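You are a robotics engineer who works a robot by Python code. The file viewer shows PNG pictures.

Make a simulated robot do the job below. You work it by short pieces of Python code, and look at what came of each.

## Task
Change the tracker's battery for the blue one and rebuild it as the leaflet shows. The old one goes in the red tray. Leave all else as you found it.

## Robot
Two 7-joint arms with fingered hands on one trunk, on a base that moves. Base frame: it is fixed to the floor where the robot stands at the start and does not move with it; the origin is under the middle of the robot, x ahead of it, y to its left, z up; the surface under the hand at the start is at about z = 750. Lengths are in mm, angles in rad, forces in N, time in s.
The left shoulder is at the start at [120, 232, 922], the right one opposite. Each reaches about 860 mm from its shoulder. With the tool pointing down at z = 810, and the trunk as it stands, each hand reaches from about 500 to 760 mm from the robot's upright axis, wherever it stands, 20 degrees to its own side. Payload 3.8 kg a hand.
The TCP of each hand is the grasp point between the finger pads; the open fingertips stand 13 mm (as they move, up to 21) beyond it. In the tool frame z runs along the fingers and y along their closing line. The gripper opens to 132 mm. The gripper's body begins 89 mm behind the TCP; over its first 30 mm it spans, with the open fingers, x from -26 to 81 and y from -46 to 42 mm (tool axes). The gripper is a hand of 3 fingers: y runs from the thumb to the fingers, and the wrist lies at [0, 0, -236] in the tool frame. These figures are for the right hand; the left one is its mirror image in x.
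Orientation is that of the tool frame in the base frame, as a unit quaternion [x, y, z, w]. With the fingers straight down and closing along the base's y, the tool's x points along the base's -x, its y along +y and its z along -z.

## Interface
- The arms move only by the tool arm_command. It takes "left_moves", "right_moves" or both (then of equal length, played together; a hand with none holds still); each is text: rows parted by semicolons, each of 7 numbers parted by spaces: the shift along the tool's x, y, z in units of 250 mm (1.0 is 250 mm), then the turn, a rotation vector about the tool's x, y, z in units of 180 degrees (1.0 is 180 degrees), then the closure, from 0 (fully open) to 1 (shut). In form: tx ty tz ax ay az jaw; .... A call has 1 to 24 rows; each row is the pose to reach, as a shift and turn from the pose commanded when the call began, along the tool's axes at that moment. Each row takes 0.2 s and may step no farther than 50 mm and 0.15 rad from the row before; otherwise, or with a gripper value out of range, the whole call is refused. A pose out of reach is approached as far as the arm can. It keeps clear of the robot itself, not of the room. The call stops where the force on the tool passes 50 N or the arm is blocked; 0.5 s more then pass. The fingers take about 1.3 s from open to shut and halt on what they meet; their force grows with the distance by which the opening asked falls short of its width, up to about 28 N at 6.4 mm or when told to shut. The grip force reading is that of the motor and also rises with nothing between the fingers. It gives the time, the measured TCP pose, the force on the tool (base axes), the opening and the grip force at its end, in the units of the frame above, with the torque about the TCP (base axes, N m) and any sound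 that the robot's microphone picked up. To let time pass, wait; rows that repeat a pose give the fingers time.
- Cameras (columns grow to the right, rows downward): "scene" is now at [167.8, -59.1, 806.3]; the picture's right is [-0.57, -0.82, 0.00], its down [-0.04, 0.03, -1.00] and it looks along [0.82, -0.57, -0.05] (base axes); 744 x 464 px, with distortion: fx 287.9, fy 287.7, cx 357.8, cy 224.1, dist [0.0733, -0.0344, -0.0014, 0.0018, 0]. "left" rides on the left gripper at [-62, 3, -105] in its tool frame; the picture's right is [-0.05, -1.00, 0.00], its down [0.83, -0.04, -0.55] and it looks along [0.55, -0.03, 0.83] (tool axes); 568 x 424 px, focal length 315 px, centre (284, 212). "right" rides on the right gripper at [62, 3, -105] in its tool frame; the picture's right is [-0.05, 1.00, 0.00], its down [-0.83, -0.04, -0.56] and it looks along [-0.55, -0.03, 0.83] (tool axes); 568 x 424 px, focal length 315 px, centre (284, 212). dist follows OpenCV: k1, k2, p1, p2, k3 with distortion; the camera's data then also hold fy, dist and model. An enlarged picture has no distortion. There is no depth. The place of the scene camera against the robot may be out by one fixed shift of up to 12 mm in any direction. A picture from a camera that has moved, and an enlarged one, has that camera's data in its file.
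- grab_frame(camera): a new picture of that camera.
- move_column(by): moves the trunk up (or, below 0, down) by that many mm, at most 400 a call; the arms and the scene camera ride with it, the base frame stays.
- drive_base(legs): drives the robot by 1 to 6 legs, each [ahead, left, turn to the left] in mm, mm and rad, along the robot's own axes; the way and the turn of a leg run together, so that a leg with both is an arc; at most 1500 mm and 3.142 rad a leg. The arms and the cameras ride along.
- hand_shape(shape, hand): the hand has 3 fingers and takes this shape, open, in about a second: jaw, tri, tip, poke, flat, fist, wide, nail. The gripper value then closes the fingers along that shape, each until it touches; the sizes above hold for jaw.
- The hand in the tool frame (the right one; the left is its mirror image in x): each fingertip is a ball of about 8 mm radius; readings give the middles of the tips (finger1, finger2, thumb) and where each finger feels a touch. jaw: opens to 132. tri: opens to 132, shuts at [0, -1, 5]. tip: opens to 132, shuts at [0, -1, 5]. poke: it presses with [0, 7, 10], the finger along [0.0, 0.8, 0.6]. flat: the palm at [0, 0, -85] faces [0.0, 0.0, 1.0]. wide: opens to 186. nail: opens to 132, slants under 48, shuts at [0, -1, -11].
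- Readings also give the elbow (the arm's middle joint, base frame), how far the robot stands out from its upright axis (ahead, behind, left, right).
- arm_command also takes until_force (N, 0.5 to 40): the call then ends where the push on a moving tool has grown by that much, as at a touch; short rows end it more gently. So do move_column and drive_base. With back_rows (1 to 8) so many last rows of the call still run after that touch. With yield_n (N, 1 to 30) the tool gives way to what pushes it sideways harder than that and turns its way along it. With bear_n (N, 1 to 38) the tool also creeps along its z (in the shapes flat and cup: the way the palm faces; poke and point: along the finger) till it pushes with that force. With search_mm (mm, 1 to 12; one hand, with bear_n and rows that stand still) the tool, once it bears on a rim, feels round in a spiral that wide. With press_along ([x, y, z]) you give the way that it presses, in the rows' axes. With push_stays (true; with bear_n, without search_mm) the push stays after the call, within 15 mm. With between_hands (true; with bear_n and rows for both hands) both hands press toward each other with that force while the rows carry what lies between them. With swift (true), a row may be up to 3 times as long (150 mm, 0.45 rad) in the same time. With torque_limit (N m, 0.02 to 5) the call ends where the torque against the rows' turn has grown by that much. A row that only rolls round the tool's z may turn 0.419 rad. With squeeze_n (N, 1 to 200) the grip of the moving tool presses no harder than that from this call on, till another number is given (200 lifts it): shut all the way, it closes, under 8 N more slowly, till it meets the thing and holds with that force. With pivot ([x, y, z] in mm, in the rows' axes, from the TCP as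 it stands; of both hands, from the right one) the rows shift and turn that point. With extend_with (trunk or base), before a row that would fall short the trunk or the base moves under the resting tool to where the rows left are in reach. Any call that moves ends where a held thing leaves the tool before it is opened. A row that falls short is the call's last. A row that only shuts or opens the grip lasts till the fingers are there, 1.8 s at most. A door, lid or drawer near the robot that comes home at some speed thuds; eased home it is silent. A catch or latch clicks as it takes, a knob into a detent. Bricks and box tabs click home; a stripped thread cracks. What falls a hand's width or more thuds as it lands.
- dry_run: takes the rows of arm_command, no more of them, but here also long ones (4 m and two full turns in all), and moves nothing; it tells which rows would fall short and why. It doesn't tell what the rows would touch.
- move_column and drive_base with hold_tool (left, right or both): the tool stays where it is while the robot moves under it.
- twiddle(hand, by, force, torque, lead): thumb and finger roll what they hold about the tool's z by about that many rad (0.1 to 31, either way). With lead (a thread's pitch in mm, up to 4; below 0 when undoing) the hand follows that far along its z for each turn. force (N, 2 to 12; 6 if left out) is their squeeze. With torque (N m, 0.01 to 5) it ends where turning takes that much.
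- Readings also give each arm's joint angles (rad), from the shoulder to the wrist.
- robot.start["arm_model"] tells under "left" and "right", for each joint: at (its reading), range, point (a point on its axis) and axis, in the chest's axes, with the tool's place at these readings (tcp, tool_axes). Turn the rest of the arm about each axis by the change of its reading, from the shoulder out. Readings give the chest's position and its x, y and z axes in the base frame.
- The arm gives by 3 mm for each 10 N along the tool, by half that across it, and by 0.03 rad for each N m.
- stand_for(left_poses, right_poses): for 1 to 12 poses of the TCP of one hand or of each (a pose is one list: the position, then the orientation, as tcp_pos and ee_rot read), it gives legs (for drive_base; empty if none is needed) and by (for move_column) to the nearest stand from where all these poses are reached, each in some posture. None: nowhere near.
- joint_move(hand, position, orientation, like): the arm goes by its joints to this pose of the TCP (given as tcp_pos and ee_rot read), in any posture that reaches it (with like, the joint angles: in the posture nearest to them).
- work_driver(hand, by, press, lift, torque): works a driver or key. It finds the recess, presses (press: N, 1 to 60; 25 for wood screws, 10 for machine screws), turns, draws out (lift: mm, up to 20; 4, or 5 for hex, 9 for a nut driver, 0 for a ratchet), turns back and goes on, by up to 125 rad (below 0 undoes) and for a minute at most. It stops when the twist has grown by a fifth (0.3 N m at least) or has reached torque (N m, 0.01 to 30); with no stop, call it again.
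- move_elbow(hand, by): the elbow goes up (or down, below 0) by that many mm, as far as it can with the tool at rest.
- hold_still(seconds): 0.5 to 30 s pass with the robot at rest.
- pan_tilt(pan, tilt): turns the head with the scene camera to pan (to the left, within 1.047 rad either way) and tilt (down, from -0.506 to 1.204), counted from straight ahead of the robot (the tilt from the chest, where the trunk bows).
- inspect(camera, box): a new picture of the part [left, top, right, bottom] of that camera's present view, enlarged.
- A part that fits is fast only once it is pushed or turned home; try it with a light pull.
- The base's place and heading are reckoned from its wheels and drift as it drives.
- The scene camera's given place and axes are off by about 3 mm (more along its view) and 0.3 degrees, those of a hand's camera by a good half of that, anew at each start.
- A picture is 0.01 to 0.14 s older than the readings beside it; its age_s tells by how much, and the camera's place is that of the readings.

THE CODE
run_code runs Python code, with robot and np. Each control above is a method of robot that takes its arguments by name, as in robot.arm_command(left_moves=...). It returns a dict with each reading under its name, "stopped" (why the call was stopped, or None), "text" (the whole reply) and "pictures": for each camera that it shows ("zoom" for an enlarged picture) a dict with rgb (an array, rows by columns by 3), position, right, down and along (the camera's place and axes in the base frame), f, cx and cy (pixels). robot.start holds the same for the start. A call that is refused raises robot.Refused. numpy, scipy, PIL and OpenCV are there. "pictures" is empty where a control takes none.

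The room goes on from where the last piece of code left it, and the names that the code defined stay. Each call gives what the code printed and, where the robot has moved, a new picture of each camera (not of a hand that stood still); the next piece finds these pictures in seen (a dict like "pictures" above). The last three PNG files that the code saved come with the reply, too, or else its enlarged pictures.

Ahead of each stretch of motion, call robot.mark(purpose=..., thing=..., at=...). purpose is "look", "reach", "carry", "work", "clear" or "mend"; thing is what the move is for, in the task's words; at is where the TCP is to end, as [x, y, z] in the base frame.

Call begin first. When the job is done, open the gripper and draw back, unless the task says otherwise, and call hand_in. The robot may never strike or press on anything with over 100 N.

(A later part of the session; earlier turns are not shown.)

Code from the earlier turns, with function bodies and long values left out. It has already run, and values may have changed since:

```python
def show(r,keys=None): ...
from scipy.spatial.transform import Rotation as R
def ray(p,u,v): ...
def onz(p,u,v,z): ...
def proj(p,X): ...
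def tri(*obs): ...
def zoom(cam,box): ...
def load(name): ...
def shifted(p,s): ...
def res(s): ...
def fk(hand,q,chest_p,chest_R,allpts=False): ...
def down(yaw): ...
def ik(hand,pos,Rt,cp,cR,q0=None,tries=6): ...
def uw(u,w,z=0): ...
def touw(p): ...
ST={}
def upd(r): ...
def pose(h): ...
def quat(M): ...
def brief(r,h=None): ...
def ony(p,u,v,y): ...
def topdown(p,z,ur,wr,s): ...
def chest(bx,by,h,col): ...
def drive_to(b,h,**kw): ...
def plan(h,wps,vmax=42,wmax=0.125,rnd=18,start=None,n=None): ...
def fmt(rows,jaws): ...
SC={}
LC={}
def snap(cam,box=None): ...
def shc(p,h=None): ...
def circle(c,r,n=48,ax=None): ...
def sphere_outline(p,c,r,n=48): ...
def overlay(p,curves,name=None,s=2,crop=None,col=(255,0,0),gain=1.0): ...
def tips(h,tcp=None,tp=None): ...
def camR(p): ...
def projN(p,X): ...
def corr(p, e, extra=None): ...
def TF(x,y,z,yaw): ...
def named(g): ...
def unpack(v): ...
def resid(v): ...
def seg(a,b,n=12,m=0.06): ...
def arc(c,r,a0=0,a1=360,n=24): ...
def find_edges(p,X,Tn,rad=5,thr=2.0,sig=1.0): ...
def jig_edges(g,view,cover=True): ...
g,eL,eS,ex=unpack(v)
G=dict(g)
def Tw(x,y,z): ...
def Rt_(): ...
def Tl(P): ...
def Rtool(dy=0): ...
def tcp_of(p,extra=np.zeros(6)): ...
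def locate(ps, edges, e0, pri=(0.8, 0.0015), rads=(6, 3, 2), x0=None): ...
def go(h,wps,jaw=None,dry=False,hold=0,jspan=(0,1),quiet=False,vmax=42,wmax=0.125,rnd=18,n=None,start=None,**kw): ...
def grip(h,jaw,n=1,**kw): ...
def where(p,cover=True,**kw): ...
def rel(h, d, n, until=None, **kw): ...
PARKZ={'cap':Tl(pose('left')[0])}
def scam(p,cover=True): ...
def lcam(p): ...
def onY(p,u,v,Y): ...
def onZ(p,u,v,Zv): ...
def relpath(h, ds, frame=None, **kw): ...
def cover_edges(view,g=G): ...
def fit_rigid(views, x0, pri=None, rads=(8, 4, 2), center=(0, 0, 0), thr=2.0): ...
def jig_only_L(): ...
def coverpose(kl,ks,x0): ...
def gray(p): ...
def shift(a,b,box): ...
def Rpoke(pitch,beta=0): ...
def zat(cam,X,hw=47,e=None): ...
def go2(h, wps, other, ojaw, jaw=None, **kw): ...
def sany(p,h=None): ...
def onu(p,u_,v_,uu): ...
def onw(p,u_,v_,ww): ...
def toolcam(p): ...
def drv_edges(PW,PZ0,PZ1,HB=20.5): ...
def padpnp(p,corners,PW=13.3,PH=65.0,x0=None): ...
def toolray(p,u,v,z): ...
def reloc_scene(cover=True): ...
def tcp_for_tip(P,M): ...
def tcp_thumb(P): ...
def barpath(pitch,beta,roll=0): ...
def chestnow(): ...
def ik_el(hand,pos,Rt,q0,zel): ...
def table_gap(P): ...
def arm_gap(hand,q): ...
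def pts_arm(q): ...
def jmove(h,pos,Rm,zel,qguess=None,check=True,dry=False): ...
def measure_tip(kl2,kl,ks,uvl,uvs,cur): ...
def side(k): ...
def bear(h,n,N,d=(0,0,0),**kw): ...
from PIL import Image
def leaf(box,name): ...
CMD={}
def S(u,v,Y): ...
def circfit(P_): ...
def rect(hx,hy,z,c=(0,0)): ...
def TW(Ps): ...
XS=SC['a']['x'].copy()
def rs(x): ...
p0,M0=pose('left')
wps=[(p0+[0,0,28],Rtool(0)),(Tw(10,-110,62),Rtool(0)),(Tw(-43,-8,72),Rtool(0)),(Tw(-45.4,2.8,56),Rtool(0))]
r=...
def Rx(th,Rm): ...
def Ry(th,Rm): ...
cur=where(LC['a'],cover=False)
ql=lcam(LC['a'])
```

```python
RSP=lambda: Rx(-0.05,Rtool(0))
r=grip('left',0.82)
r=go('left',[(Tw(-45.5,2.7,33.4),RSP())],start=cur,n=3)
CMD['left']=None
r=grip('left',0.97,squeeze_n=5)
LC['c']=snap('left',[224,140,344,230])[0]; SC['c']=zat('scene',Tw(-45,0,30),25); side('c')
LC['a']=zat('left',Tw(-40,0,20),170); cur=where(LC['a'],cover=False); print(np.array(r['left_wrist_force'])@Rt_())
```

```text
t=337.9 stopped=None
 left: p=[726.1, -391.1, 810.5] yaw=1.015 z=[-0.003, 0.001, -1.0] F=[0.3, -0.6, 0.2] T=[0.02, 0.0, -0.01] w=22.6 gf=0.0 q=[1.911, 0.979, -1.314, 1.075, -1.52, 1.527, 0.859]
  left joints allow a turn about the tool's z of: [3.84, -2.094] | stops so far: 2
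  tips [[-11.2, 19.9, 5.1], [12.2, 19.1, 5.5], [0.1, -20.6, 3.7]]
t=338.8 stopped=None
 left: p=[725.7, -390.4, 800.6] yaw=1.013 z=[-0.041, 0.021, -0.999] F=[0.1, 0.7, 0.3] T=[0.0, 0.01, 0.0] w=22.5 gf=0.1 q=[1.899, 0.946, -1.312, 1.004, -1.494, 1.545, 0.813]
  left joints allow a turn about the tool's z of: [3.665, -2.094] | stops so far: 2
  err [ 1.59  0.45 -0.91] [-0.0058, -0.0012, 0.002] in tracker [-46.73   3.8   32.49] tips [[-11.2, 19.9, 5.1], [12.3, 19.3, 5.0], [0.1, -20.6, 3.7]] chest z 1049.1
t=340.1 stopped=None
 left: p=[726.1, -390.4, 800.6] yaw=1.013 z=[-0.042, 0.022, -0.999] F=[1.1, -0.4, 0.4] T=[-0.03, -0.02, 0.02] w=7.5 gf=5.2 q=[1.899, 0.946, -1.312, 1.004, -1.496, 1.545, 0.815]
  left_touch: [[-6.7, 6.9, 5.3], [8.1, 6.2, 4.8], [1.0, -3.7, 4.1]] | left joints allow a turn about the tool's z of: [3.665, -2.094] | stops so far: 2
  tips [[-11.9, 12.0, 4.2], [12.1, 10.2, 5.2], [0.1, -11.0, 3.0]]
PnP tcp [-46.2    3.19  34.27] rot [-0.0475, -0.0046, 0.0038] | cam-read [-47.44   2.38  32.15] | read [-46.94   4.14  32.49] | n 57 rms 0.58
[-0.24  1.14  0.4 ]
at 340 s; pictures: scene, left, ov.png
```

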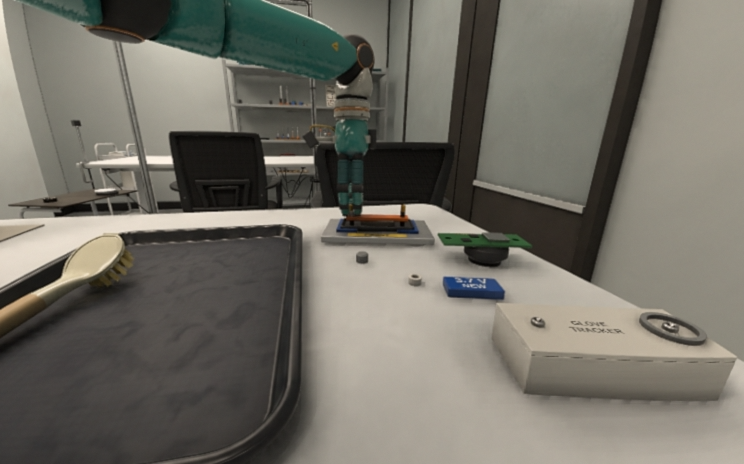

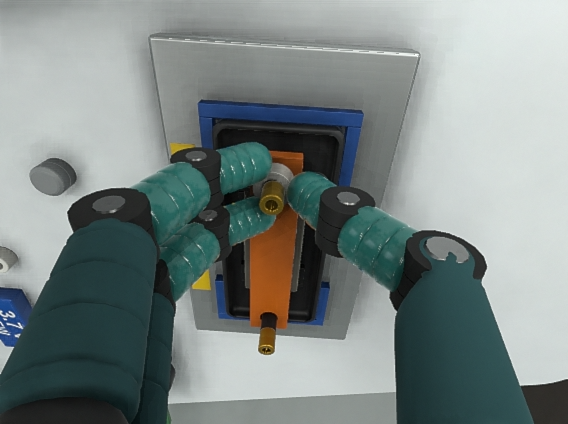

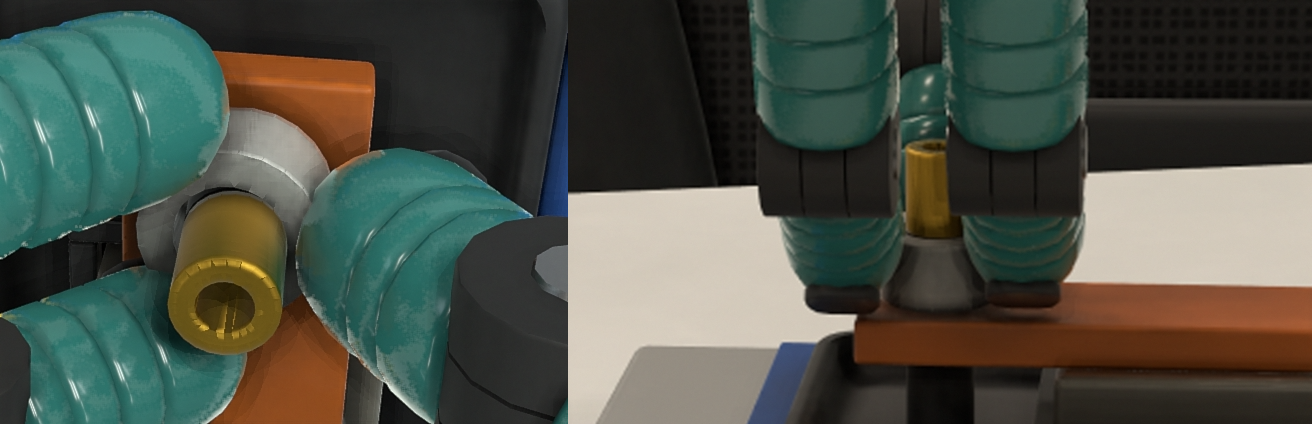

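```python
robot.mark(purpose='carry',thing='left spacer',at=Tw(-19,-181,-3).tolist())
r=relpath('left',[(0.5,0.2,2),(0.6,0.2,5),(0.6,0.2,9),(0.6,0.2,13),(0.6,0.2,18),(0.6,0.2,23),(0.6,0.2,28)],until_force=3)
LC['d']=snap('left',[224,140,344,230])[0]; SC['d']=zat('scene',Tw(-45,0,45),25); side('d')
```

```text
t=342.0 stopped=None
 left: p=[725.3, -391.0, 828.7] yaw=1.013 z=[-0.042, 0.022, -0.999] F=[0.6, -0.1, -0.4] T=[-0.02, 0.01, -0.02] w=7.0 gf=3.2 q=[1.941, 0.956, -1.302, 1.0, -1.484, 1.595, 0.813]
  left_touch: [[-6.7, 7.4, 4.0], [6.6, 7.0, 5.0], [-0.1, -4.0, 4.9]] | left joints allow a turn about the tool's z of: [3.665, -2.094] | stops so far: 2
  in tracker [-46.01   3.78  60.59]
at 342 s; pictures: scene, left, ov.png
```

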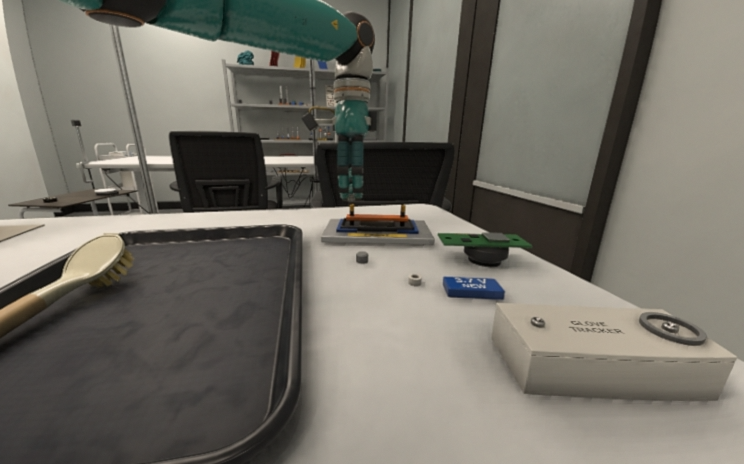

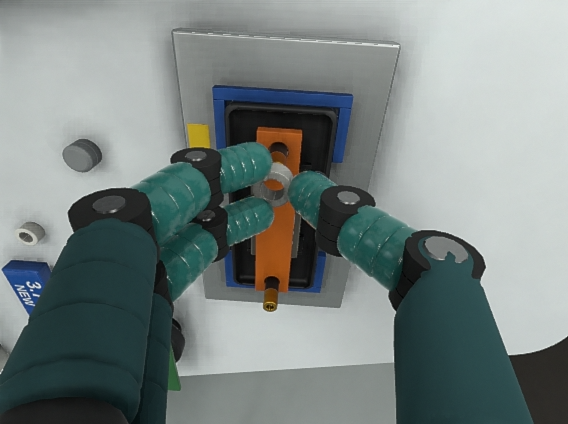

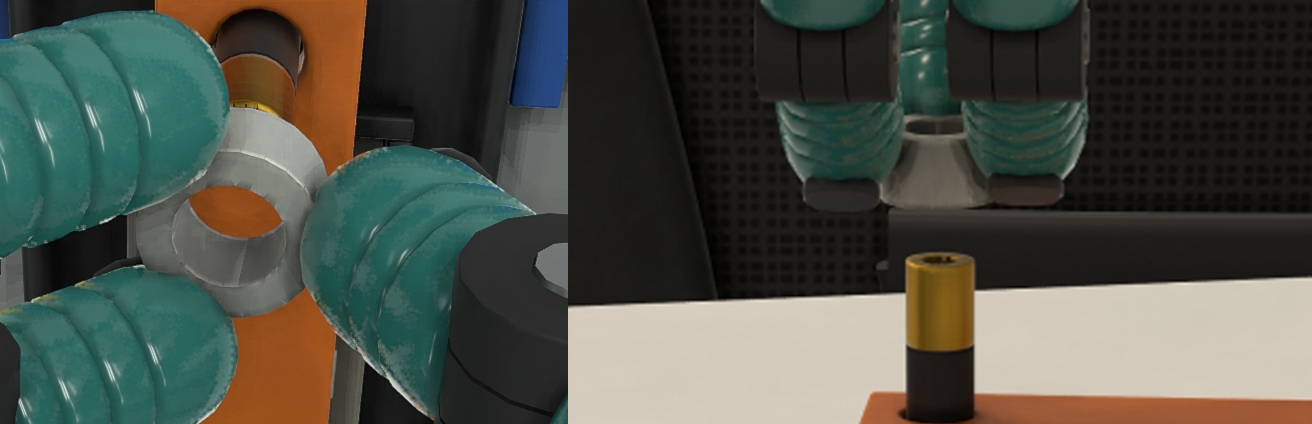

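```python
wps=[(Tw(-42,-20,68),RSP()),(Tw(-22,-155,48),RSP()),(Tw(-18,-181.5,24),RSP()),(Tw(-18,-181.5,2),RSP())]
r=go('left',wps,vmax=35)
r=rel('left',np.array([0,0,-8.0]),5,until=1.8)
LC['spL']=snap('left',[224,140,344,230])[0]; SC['spL']=zat('scene',Tw(-18,-185,-8),36); side('spL')
```

```text
t=344.4 stopped=None
 left: p=[553.4, -314.7, 770.1] yaw=1.004 z=[-0.048, 0.026, -0.998] F=[-0.2, -1.0, -0.1] T=[-0.03, 0.01, -0.01] w=6.7 gf=3.7 q=[1.799, 1.14, -1.323, 1.876, -1.557, 1.433, 1.468]
  left_touch: [[-6.5, 7.2, 6.5], [7.5, 6.7, 6.3], [0.1, -2.7, 4.8]] | left joints allow a turn about the tool's z of: [4.363, -1.396] | stops so far: 2
  err [-0.    1.7  -0.01] [-0.001, 0.0063, -0.0069] in tracker [ -19.44 -182.4     1.99] tips [[-11.9, 12.0, 4.2], [10.7, 11.7, 5.2], [-0.2, -10.4, 3.9]] chest z 1050.7
t=345.9 stopped=stopped in row 5 (left hand): the force on the tool changed by as much as was asked; the commanded pose now lies on the row's line, as far along as the tool got
 left: p=[552.9, -314.3, 764.8] yaw=1.004 z=[-0.048, 0.026, -0.998] F=[1.0, 0.1, -0.6] T=[-0.02, -0.01, -0.01] w=6.7 gf=3.8 q=[1.791, 1.138, -1.325, 1.873, -1.566, 1.426, 1.466]
  left_touch: [[-7.3, 7.0, 5.9], [8.1, 6.5, 4.3], [0.1, -4.5, 5.7]] | left joints allow a turn about the tool's z of: [4.363, -1.396] | stops so far: 2 | stopped in row 5 (left hand): the force on the tool changed by as much as was asked; the commanded pose now lies on the row's line, as far along as the tool got
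  in tracker [ -19.51 -183.04   -3.31]
at 346 s; pictures: scene, left, ov.png
```

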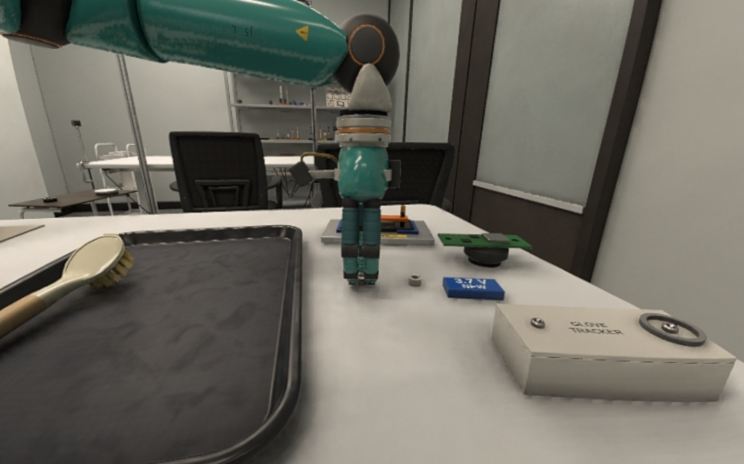

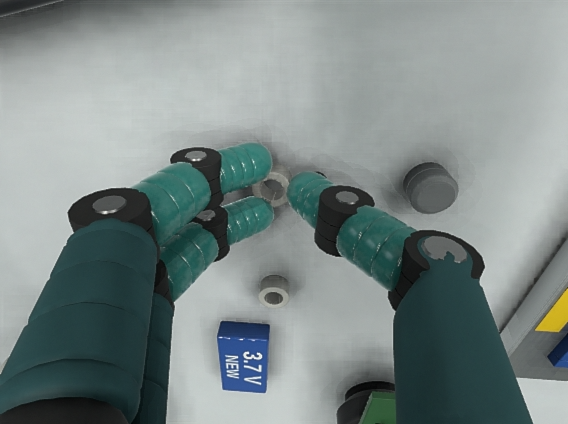

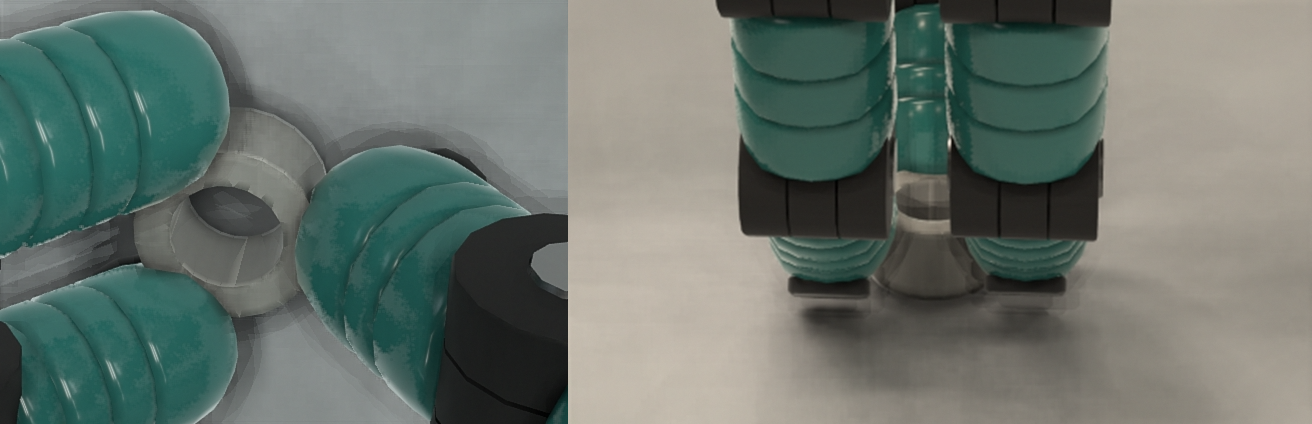

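```python
PARKZ['spL']=Tl(pose('left')[0])
robot.mark(purpose='clear',thing='left spacer',at=Tw(-19,-183,20).tolist())
r=grip('left',0.82)
robot.mark(purpose='reach',thing='orange bar',at=Tw(0,0,27).tolist())
p0,M0=pose('left')
wps=[(p0+[0,0,30],RSP()),(Tw(-10,-120,58),RSP()),(Tw(0,-10,62),RSP()),(Tw(0,0,44),RSP())]
r=go('left',wps,jaw=0.78,jspan=(0.3,0.85),vmax=35)
LC['a']=zat('left',Tw(-12,0,15),150); cur=where(LC['a'],cover=False)
SC['a']=zat('scene',Tw(0,0,25),62); side('a')
```

```text
t=347.2 stopped=None
 left: p=[552.9, -314.4, 765.1] yaw=1.006 z=[-0.046, 0.025, -0.999] F=[0.4, 0.0, 1.3] T=[-0.04, -0.02, -0.05] w=27.9 gf=0.1 q=[1.791, 1.138, -1.325, 1.873, -1.566, 1.426, 1.466]
  left_touch: [-, -, [-1.9, -26.6, 14.6]] | left joints allow a turn about the tool's z of: [4.363, -1.396] | stops so far: 2
  tips [[-12.3, 20.0, 4.3], [11.9, 18.5, 5.1], [0.5, -24.0, 3.1]]
t=349.6 stopped=None
 left: p=[697.1, -428.0, 812.1] yaw=1.013 z=[-0.043, 0.033, -0.999] F=[-0.5, 0.7, -0.2] T=[0.02, 0.01, 0.01] w=26.8 gf=0.2 q=[1.946, 0.808, -1.295, 0.873, -1.518, 1.592, 0.829]
  left joints allow a turn about the tool's z of: [3.84, -2.094] | stops so far: 2
  err [-0.58 -0.02 -0.01] [0.0066, 0.0011, 0.0018] in tracker [ 0.32 -0.48 43.99] tips [[-12.4, 21.5, 5.2], [11.8, 22.2, 5.7], [0.1, -22.6, 3.6]] chest z 1050.7
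PnP tcp [ 1.12 -0.54 44.24] rot [-0.0566, 0.0068, 0.0026] | cam-read [ 0.49  0.27 42.86] | read [ 0.32 -0.48 43.99] | n 39 rms 0.63
at 350 s; pictures: scene, left, ov.png
```

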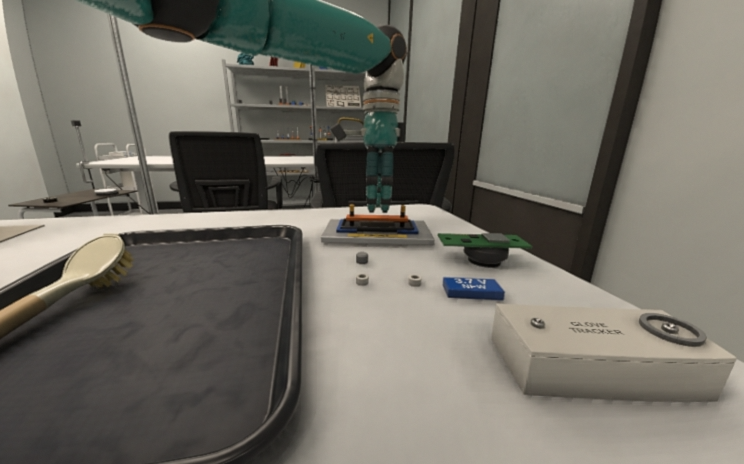

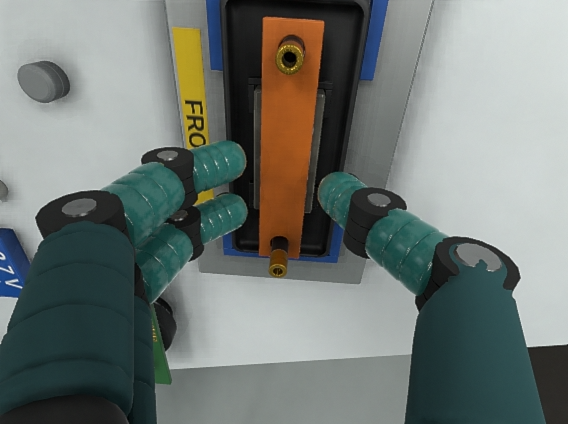

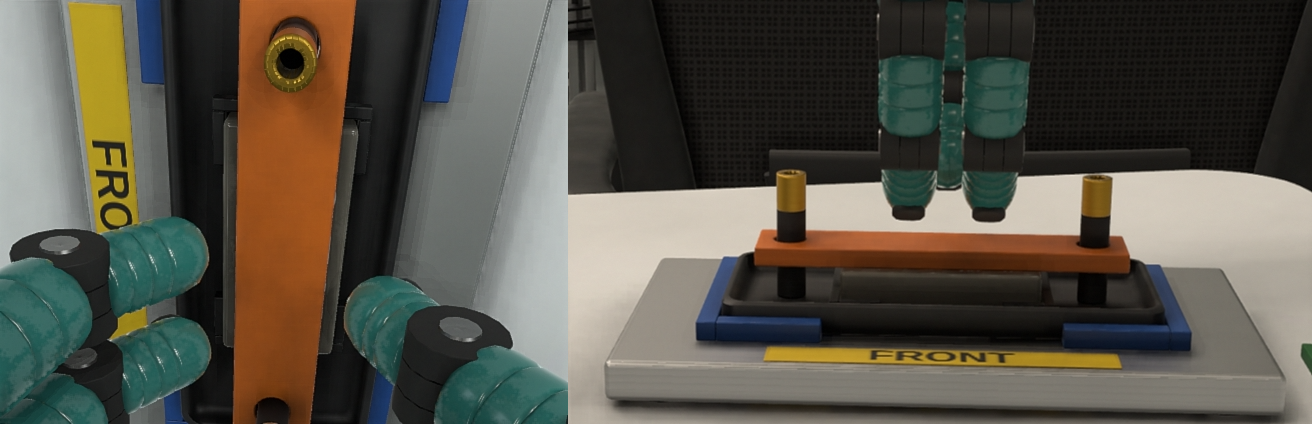

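```python
def in_edges(view,bar=False):
    X,T=jig_edges(G,view,False); E=[(X,T)]
    if view=='L': E+=[arc((-45.45,0,41.4),4.4,n=20),arc((45.45,0,41.4),4.4,n=20)]
    else:
        for sx in (-1,1):
            for s in (-1,1): E+=[seg((sx*45.45+s*4.4,0,31),(sx*45.45+s*4.4,0,40.5),5)]
    return np.vstack([e[0] for e in E]),np.vstack([e[1] for e in E])
def where2(p,**kw):
    x,n_,rms=locate([p],in_edges('L'),eL,pri=(1.5,0.002),rads=(10,5,2.5,2),**kw); cur=tcp_of(p,x); p['x']=x
    print('PnP tcp',Tl(cur[0]),'rot',np.round(R.from_matrix(Rt_().T@cur[1]@Rtool().T@Rt_()).as_rotvec(),4).tolist(),'| cam-read',Tl(tcp_of(p)[0]),'| read',Tl(pose('left')[0]),'| n',n_,'rms',round(rms,2)); return cur
p=snap('left',[150,0,450,300])[0]; LC['g']=p; cur=where2(p); ql=lcam(p)
overlay(ql,[TW(circle((-45.45,0,41.4),4.4)),TW(circle((45.45,0,41.4),4.4)),TW(rect(55,10.25,21)),TW(rect(29.3,14.75,15.3)),TW(rect(61.5,25.5,9.7)),TW(rect(64,28,9.7))],'ov.png',s=2.5,gain=1.6)
```

```text
PnP tcp [ 0.99  0.07 46.27] rot [-0.0561, 0.0066, 0.002] | cam-read [ 0.49  0.27 42.86] | read [ 0.32 -0.48 43.99] | n 87 rms 0.58
at 350 s; pictures: ov.png
```

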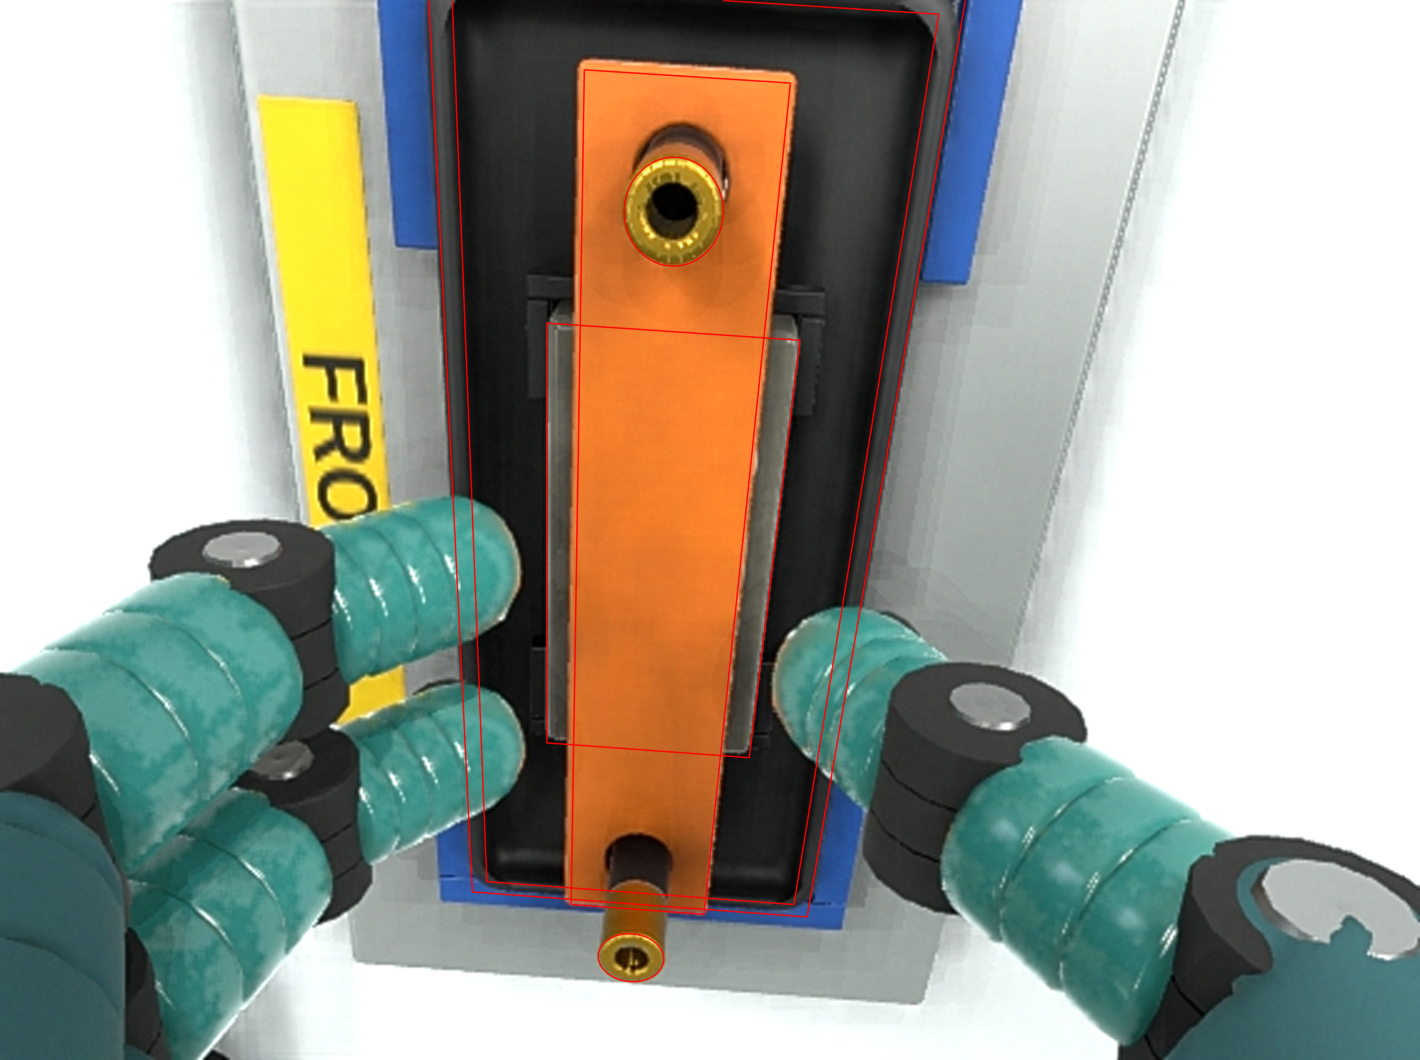

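```python
qs=scam(SC['a'],cover=False); print('nail bottoms',onY(qs,908-568,221,-27),onY(qs,988-568,222,-27))
r=go('left',[(Tw(0,0.1,30),RSP())],start=cur,jaw=0.82)
CMD['left']=None
r=rel('left',np.array([0,0,-5.0]),5,until=1.8)
LC['b']=snap('left',[150,0,450,300])[0]; cur=where2(LC['b']); print('tips by PnP',[Tl(t) for t in tips('left',cur)])
LC['b']=snap('left',[204,125,364,245])[0]; SC['b']=zat('scene',Tw(0,0,22),30); side('b')
```

```text
scene fit [ 0.04  0.09 -0.3 ] 97 0.83
nail bottoms [-10.19 -27.    34.42] [ 12.47 -27.    34.54]
t=350.3 stopped=None
 left: p=[699.6, -429.1, 794.9] yaw=1.015 z=[-0.039, 0.022, -0.999] F=[-0.2, 0.8, -0.3] T=[0.01, 0.0, -0.05] w=23.9 gf=0.0 q=[1.916, 0.815, -1.297, 0.89, -1.529, 1.553, 0.833]
  left joints allow a turn about the tool's z of: [3.84, -2.094] | stops so far: 2
  err [ 1.84 -1.06 -3.21] [-0.0048, -0.003, 0.0037] in tracker [-0.07  2.22 26.79] tips [[-12.3, 20.1, 4.7], [12.1, 19.1, 4.7], [-0.2, -20.8, 3.7]] chest z 1050.7
t=351.6 stopped=None
 left: p=[699.3, -427.0, 789.9] yaw=1.013 z=[-0.037, 0.021, -0.999] F=[-0.2, 0.2, 1.4] T=[-0.02, 0.01, 0.01] w=24.1 gf=0.0 q=[1.909, 0.812, -1.299, 0.89, -1.531, 1.545, 0.831]
  left_touch: [[-12.0, 16.3, 11.1], [11.6, 16.6, 10.7], -] | left joints allow a turn about the tool's z of: [3.84, -2.094] | stops so far: 2
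  in tracker [-1.69  0.85 21.79]
PnP tcp [-0.98  1.16 25.16] rot [-0.0453, -0.0027, 0.0025] | cam-read [-0.58  0.67 23.94] | read [-1.69  0.85 21.79] | n 70 rms 0.65
tips by PnP [array([-13.21, -19.16,  21.35]), array([ 11.18, -18.1 ,  21.36]), array([-1.22, 21.78, 20.52])]
at 352 s; pictures: scene, left, ov.png
```

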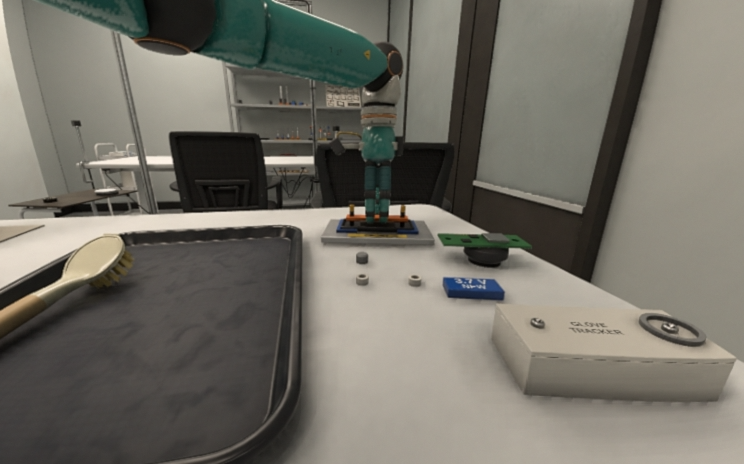

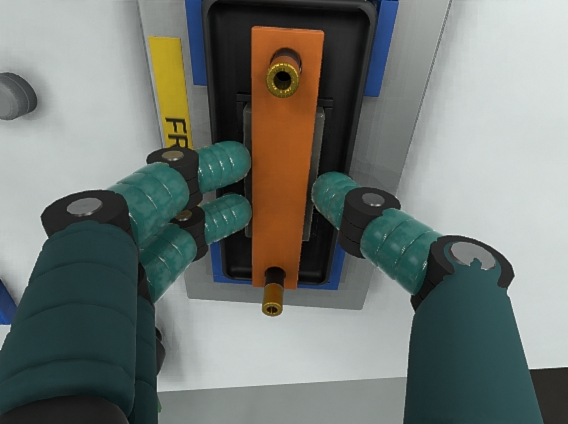

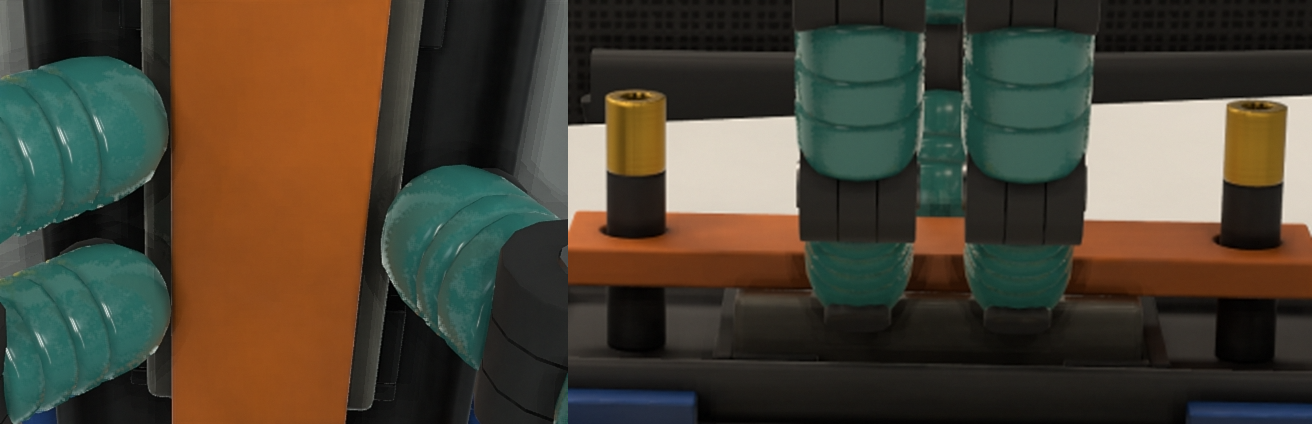

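```python
r=relpath('left',[(0.3,-1.1,0.6)])
r=grip('left',0.95,squeeze_n=7)
print(np.array(r['left_wrist_force'])@Rt_())
LC['b']=snap('left',[150,0,450,300])[0]; cur=where2(LC['b']); print('tips by PnP',[Tl(t) for t in tips('left',cur)])
LC['b']=snap('left',[204,125,364,245])[0]; SC['b']=zat('scene',Tw(0,0,22),30); side('b')
```

```text
t=352.3 stopped=None
 left: p=[698.3, -426.5, 790.2] yaw=1.013 z=[-0.038, 0.023, -0.999] F=[-0.2, -0.2, 0.2] T=[-0.01, 0.01, -0.03] w=24.1 gf=0.0 q=[1.909, 0.817, -1.299, 0.899, -1.531, 1.546, 0.838]
  left joints allow a turn about the tool's z of: [3.84, -2.094] | stops so far: 2
  in tracker [-1.59 -0.26 22.09]
t=353.2 stopped=None
 left: p=[698.1, -427.2, 791.7] yaw=1.013 z=[-0.039, 0.022, -0.999] F=[0.2, 0.7, 1.1] T=[0.0, 0.04, 0.05] w=16.7 gf=7.2 q=[1.911, 0.817, -1.297, 0.899, -1.529, 1.546, 0.838]
  left_touch: [[-11.6, 12.0, 8.1], [10.6, 11.7, 8.8], [0.2, -10.9, 5.9]] | left joints allow a turn about the tool's z of: [3.84, -2.094] | stops so far: 2
  tips [[-12.3, 17.5, 4.9], [11.8, 16.1, 4.8], [0.8, -17.7, 4.0]]
[-0.7 -0.2  1.1]
PnP tcp [-0.95  0.11 27.  ] rot [-0.045, -0.0022, 0.0029] | cam-read [-1.8  -0.13 24.96] | read [-0.89 -0.06 23.59] | n 66 rms 0.6
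tips by PnP [array([-13.19, -17.63,  22.87]), array([ 10.9 , -16.15,  22.96]), array([-0.19, 17.62, 22.21])]
at 353 s; pictures: scene, left, ov.png
```

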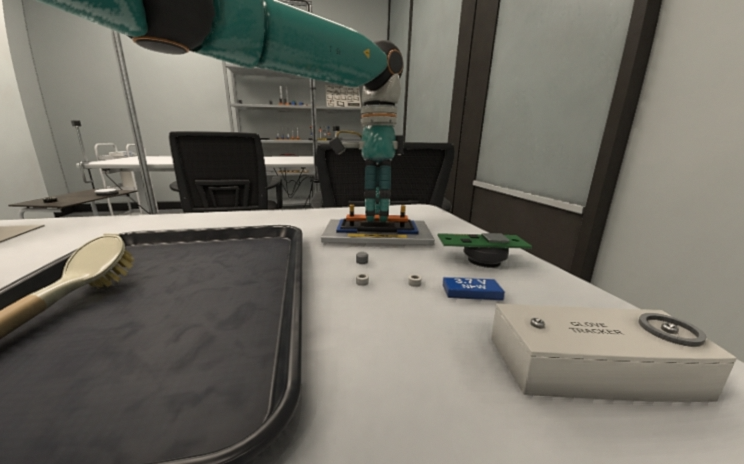

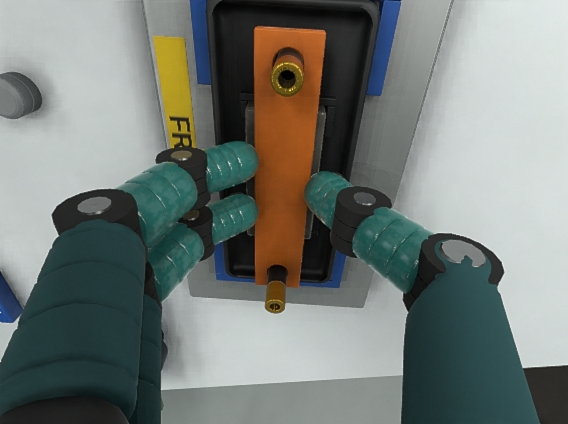

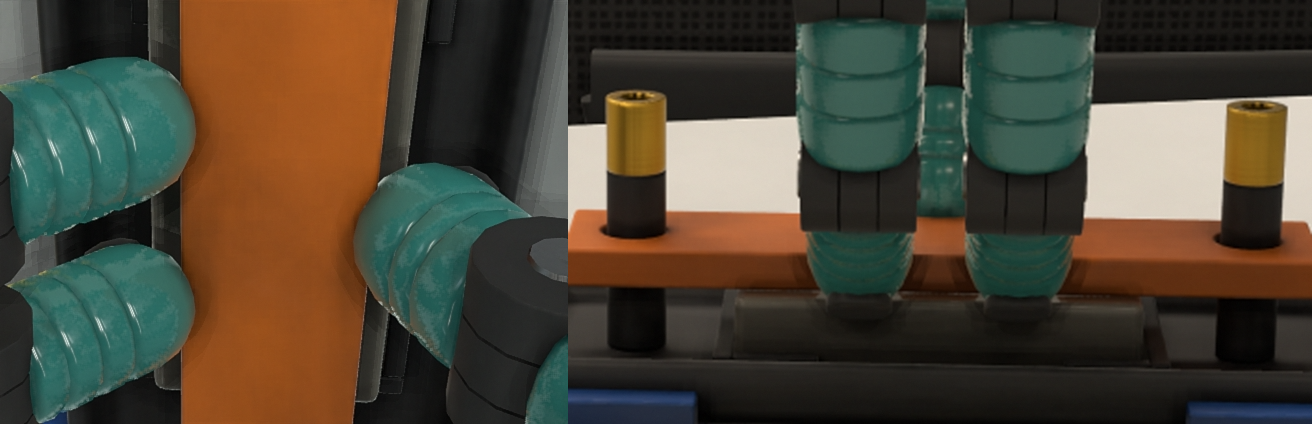

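```python
robot.mark(purpose='carry',thing='orange bar',at=Tw(14,-185,6).tolist())
r=relpath('left',[(0.3,0,2.5),(0.3,0,5),(0.3,0,8),(0.3,0,12)],until_force=3)
print(r['left_fingertips'])
LC['c']=snap('left',[204,125,364,245])[0]; SC['c']=zat('scene',Tw(0,0,26),45); side('c')
```

```text
t=354.4 stopped=None
 left: p=[698.3, -427.6, 802.3] yaw=1.013 z=[-0.038, 0.02, -0.999] F=[-0.1, -0.4, 0.3] T=[0.01, 0.01, -0.01] w=16.5 gf=7.1 q=[1.925, 0.822, -1.293, 0.904, -1.525, 1.564, 0.841]
  left_touch: [[-11.6, 10.9, 6.1], [11.7, 10.5, 6.7], [-0.3, -11.4, 5.0]] | left joints allow a turn about the tool's z of: [3.84, -2.094] | stops so far: 2
  in tracker [-0.66  0.32 34.19]
[[-12.3, 17.5, 4.9], [11.8, 16.1, 4.8], [0.8, -17.7, 4.0]]
at 354 s; pictures: scene, left, ov.png
```

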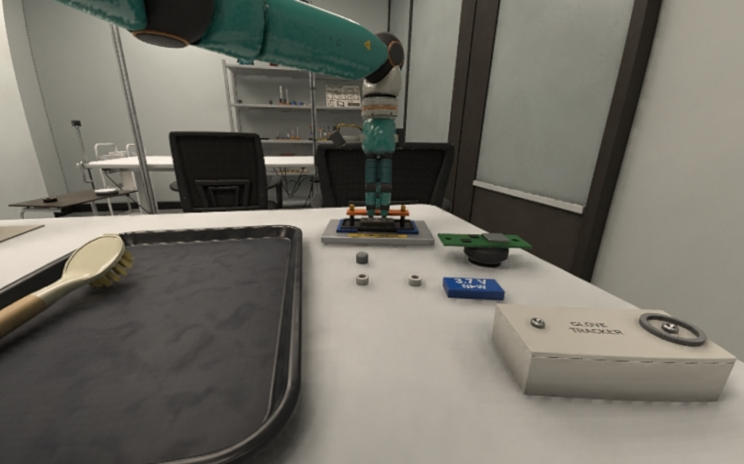

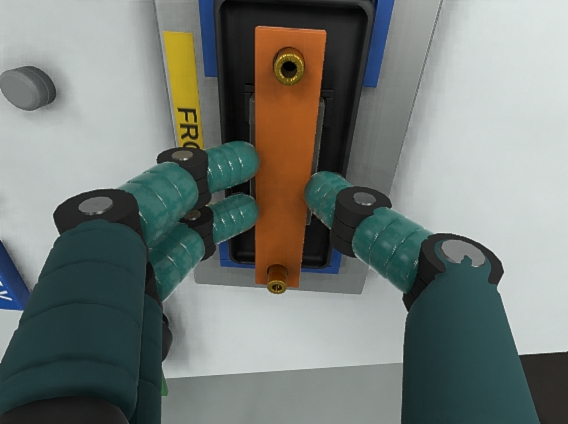

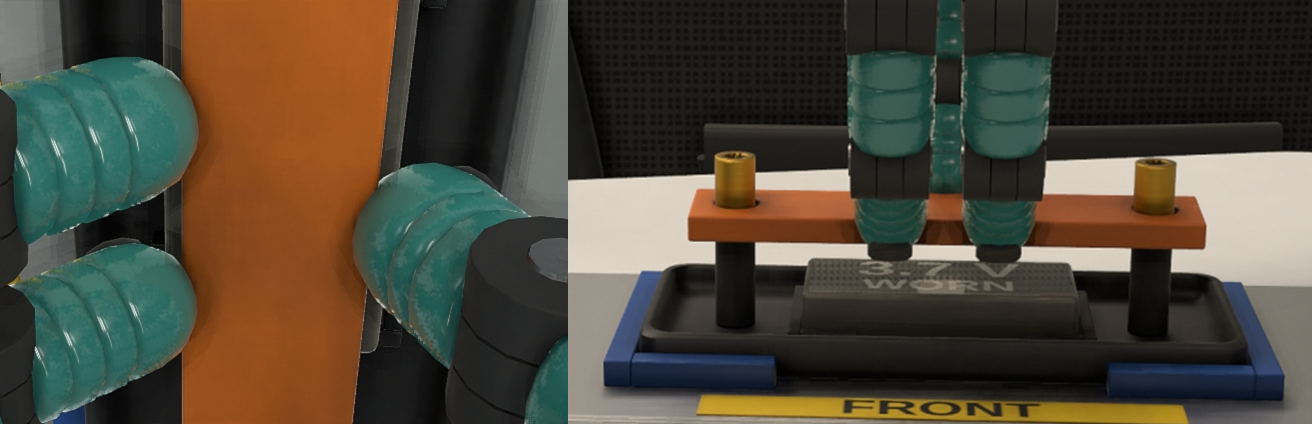

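```python
r=relpath('left',[(0,0,4),(0,0,8),(0,0,12),(0,0,17),(0,0,22)],until_force=3)
if r['stopped'] is None:
    wps=[(Tw(2,-20,66),RSP()),(Tw(13,-160,50),RSP()),(Tw(14,-184.5,30),RSP()),(Tw(14,-184.5,12),RSP())]
    r=go('left',wps,vmax=30)
LC['d']=snap('left',[134,0,434,300])[0]; SC['d']=zat('scene',Tw(14,-185,0),70); side('d')
```

```text
t=355.9 stopped=None
 left: p=[697.5, -427.3, 824.2] yaw=1.013 z=[-0.038, 0.02, -0.999] F=[0.2, 0.1, -0.2] T=[0.03, 0.0, 0.0] w=16.5 gf=6.7 q=[1.958, 0.833, -1.286, 0.906, -1.517, 1.6, 0.843]
  left_touch: [[-12.5, 10.6, 8.3], [12.2, 11.2, 7.5], [-0.3, -10.9, 4.6]] | left joints allow a turn about the tool's z of: [3.84, -2.094] | stops so far: 2
  in tracker [-0.48 -0.51 56.09]
t=358.5 stopped=None
 left: p=[534.1, -340.8, 781.3] yaw=1.010 z=[-0.044, 0.026, -0.999] F=[-0.1, -0.1, -0.7] T=[0.01, -0.02, 0.01] w=15.9 gf=6.9 q=[1.824, 1.049, -1.297, 1.819, -1.555, 1.478, 1.511]
  left_touch: [[-11.6, 11.1, 7.7], [12.2, 11.1, 8.5], [0.0, -10.8, 5.0]] | left joints allow a turn about the tool's z of: [4.363, -1.396] | stops so far: 2
  err [0.22 1.13 1.19] [-0.0007, 0.0017, -0.0008] in tracker [  12.93 -184.91   13.19] tips [[-12.3, 17.5, 4.9], [11.8, 16.1, 4.8], [-0.1, -16.7, 3.7]] chest z 1051.7
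at 359 s; pictures: scene, left, ov.png
```

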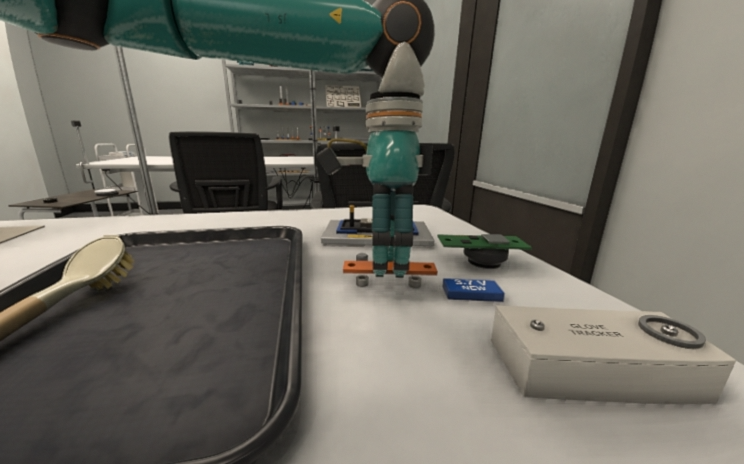

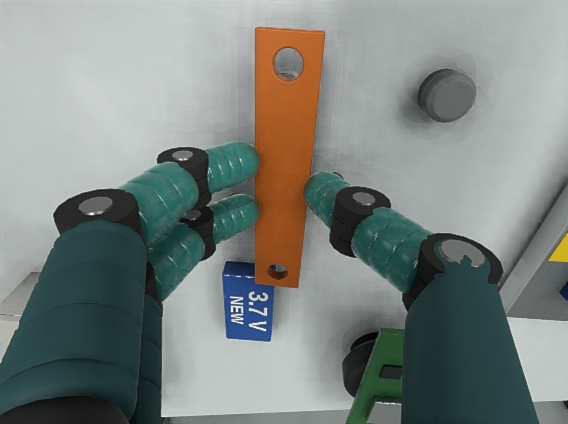

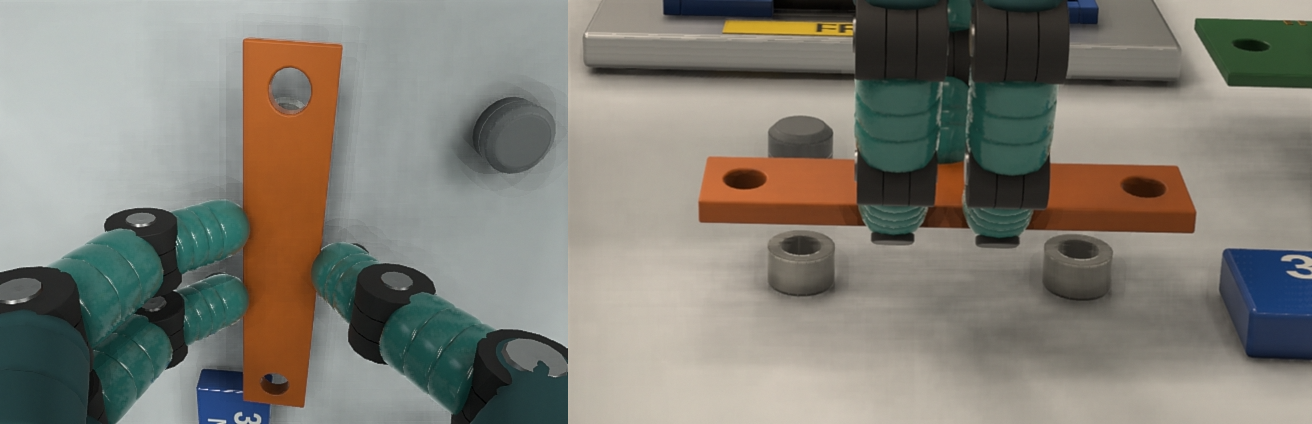

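```python
qs=corr(SC['d'],eS,XS)
print('spacer tops',onZ(qs,801-568,243,-5.4),onZ(qs,1078-568,247,-5.4),'bar bottom',onY(qs,699-568,222,-195.3),onY(qs,1194-568,233,-195.3))
r=rel('left',np.array([0,0,-10.0]),6,until=1.8)
LC['bar']=snap('left',[134,0,434,300])[0]; SC['bar']=zat('scene',Tw(14,-185,0),70); side('bar')
```

```text
spacer tops [ -18.8  -181.79   -5.4 ] [  45.83 -179.67   -5.4 ] bar bottom [ -41.22 -195.3     6.03] [  68.43 -195.3     6.85]
t=360.1 stopped=None
 left: p=[534.6, -341.2, 771.3] yaw=1.010 z=[-0.044, 0.026, -0.999] F=[0.0, 0.6, 0.8] T=[-0.02, -0.06, -0.02] w=15.9 gf=7.3 q=[1.808, 1.044, -1.304, 1.813, -1.573, 1.463, 1.51]
  left_touch: [[-11.7, 11.7, 7.9], [10.9, 10.9, 7.6], [0.4, -10.7, 4.3]] | left joints allow a turn about the tool's z of: [4.363, -1.396] | stops so far: 2
  in tracker [  13.   -184.27    3.19]
at 360 s; pictures: scene, left, ov.png
```

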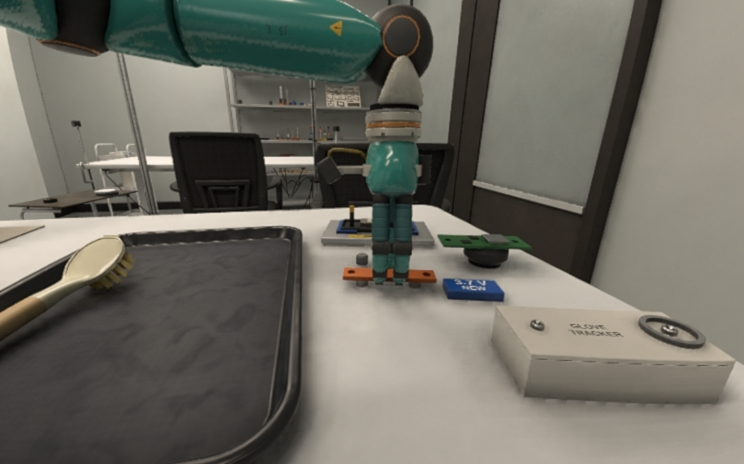

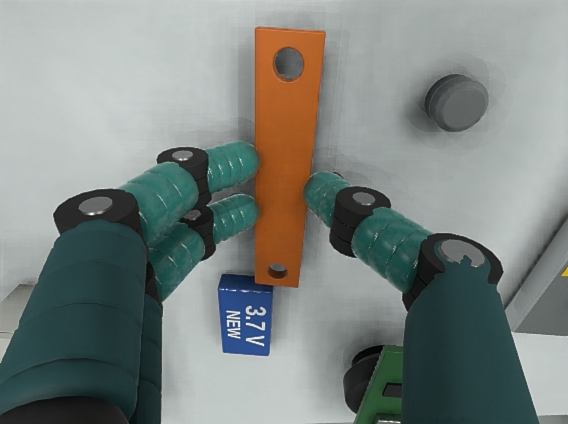

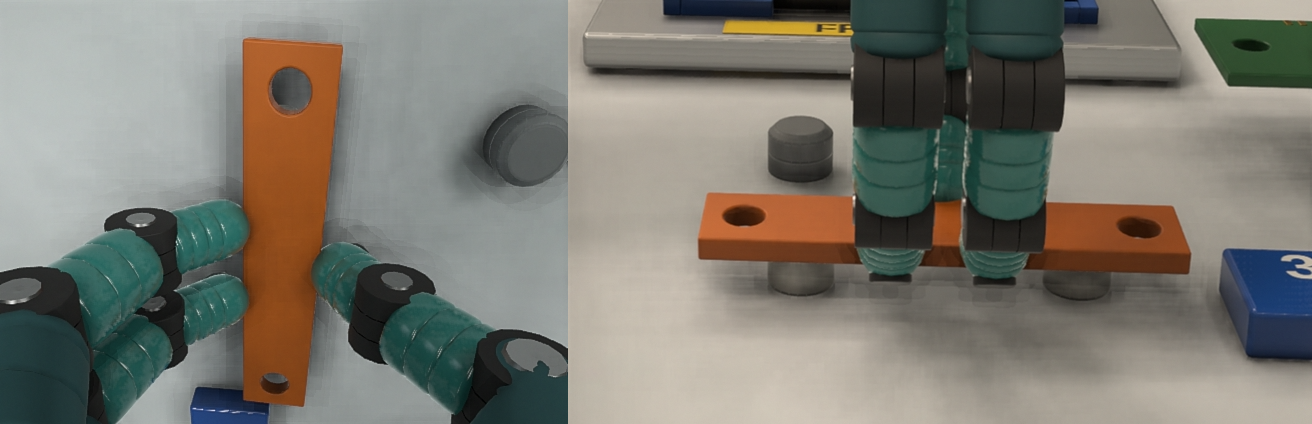

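```python
r=rel('left',np.array([0,0,-1.0]),1)
PARKZ['bar']=Tl(pose('left')[0])
robot.mark(purpose='clear',thing='orange bar',at=Tw(13,-184,25).tolist())
r=grip('left',0.78)
LC['bar']=snap('left',[134,0,434,300])[0]; SC['bar']=zat('scene',Tw(14,-185,0),70)
robot.mark(purpose='reach',thing='old battery',at=Tw(0,0,22).tolist())
p0,M0=pose('left')
wps=[(p0+[0,0,26],RSP()),(Tw(8,-120,56),RSP()),(Tw(0,-10,58),Rtool(0)),(Tw(0,0,38),Rtool(0))]
r=go('left',wps,jaw=0.73,jspan=(0.3,0.85),vmax=35)
LC['a']=snap('left',[150,0,450,300])[0]; cur=where2(LC['a'])
SC['a']=zat('scene',Tw(0,0,20),50)
Image.fromarray(np.vstack([np.hstack([LC[k]['rgb'],SC[k]['rgb'][:424]]) for k in ('bar','a')])).save('ov.png')
```

```text
t=360.4 stopped=None
 left: p=[534.6, -341.2, 771.0] yaw=1.010 z=[-0.044, 0.026, -0.999] F=[-0.9, -0.5, 2.3] T=[0.01, 0.03, -0.02] w=15.9 gf=7.4 q=[1.808, 1.042, -1.304, 1.812, -1.573, 1.463, 1.508]
  left_touch: [[-11.3, 10.6, 6.9], [11.4, 10.6, 6.9], [0.4, -10.6, 5.0]] | left joints allow a turn about the tool's z of: [4.363, -1.396] | stops so far: 2
  in tracker [  13.   -184.27    2.89]
t=361.6 stopped=None
 left: p=[535.9, -341.3, 770.6] yaw=1.010 z=[-0.044, 0.026, -0.999] F=[-0.6, 0.5, -0.2] T=[-0.02, 0.01, -0.01] w=26.5 gf=0.1 q=[1.806, 1.042, -1.306, 1.812, -1.574, 1.461, 1.51]
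  left joints allow a turn about the tool's z of: [4.363, -1.396] | stops so far: 2
  tips [[-12.0, 23.1, 5.8], [12.4, 22.8, 5.7], [0.0, -23.6, 4.0]]
t=364.0 stopped=None
 left: p=[698.0, -427.6, 805.8] yaw=1.011 z=[0.0, 0.0, -1.0] F=[-0.2, -0.6, -0.8] T=[-0.01, -0.02, 0.01] w=33.6 gf=0.1 q=[1.93, 0.857, -1.309, 0.99, -1.545, 1.531, 0.892]
  left joints allow a turn about the tool's z of: [3.84, -2.094] | stops so far: 2
  err [ 0.32  0.38 -0.31] [0.0, 0.0, -0.0008] in tracker [-0.5   0.07 37.69] tips [[-12.1, 25.6, 6.2], [12.0, 24.6, 6.5], [-0.2, -27.2, 3.6]] chest z 1050.5
PnP tcp [-0.2  -0.19 40.2 ] rot [0.0003, 0.0009, 0.0006] | cam-read [-0.11 -0.52 38.2 ] | read [-0.5   0.07 37.69] | n 86 rms 0.48
at 364 s; pictures: scene, left, ov.png
```

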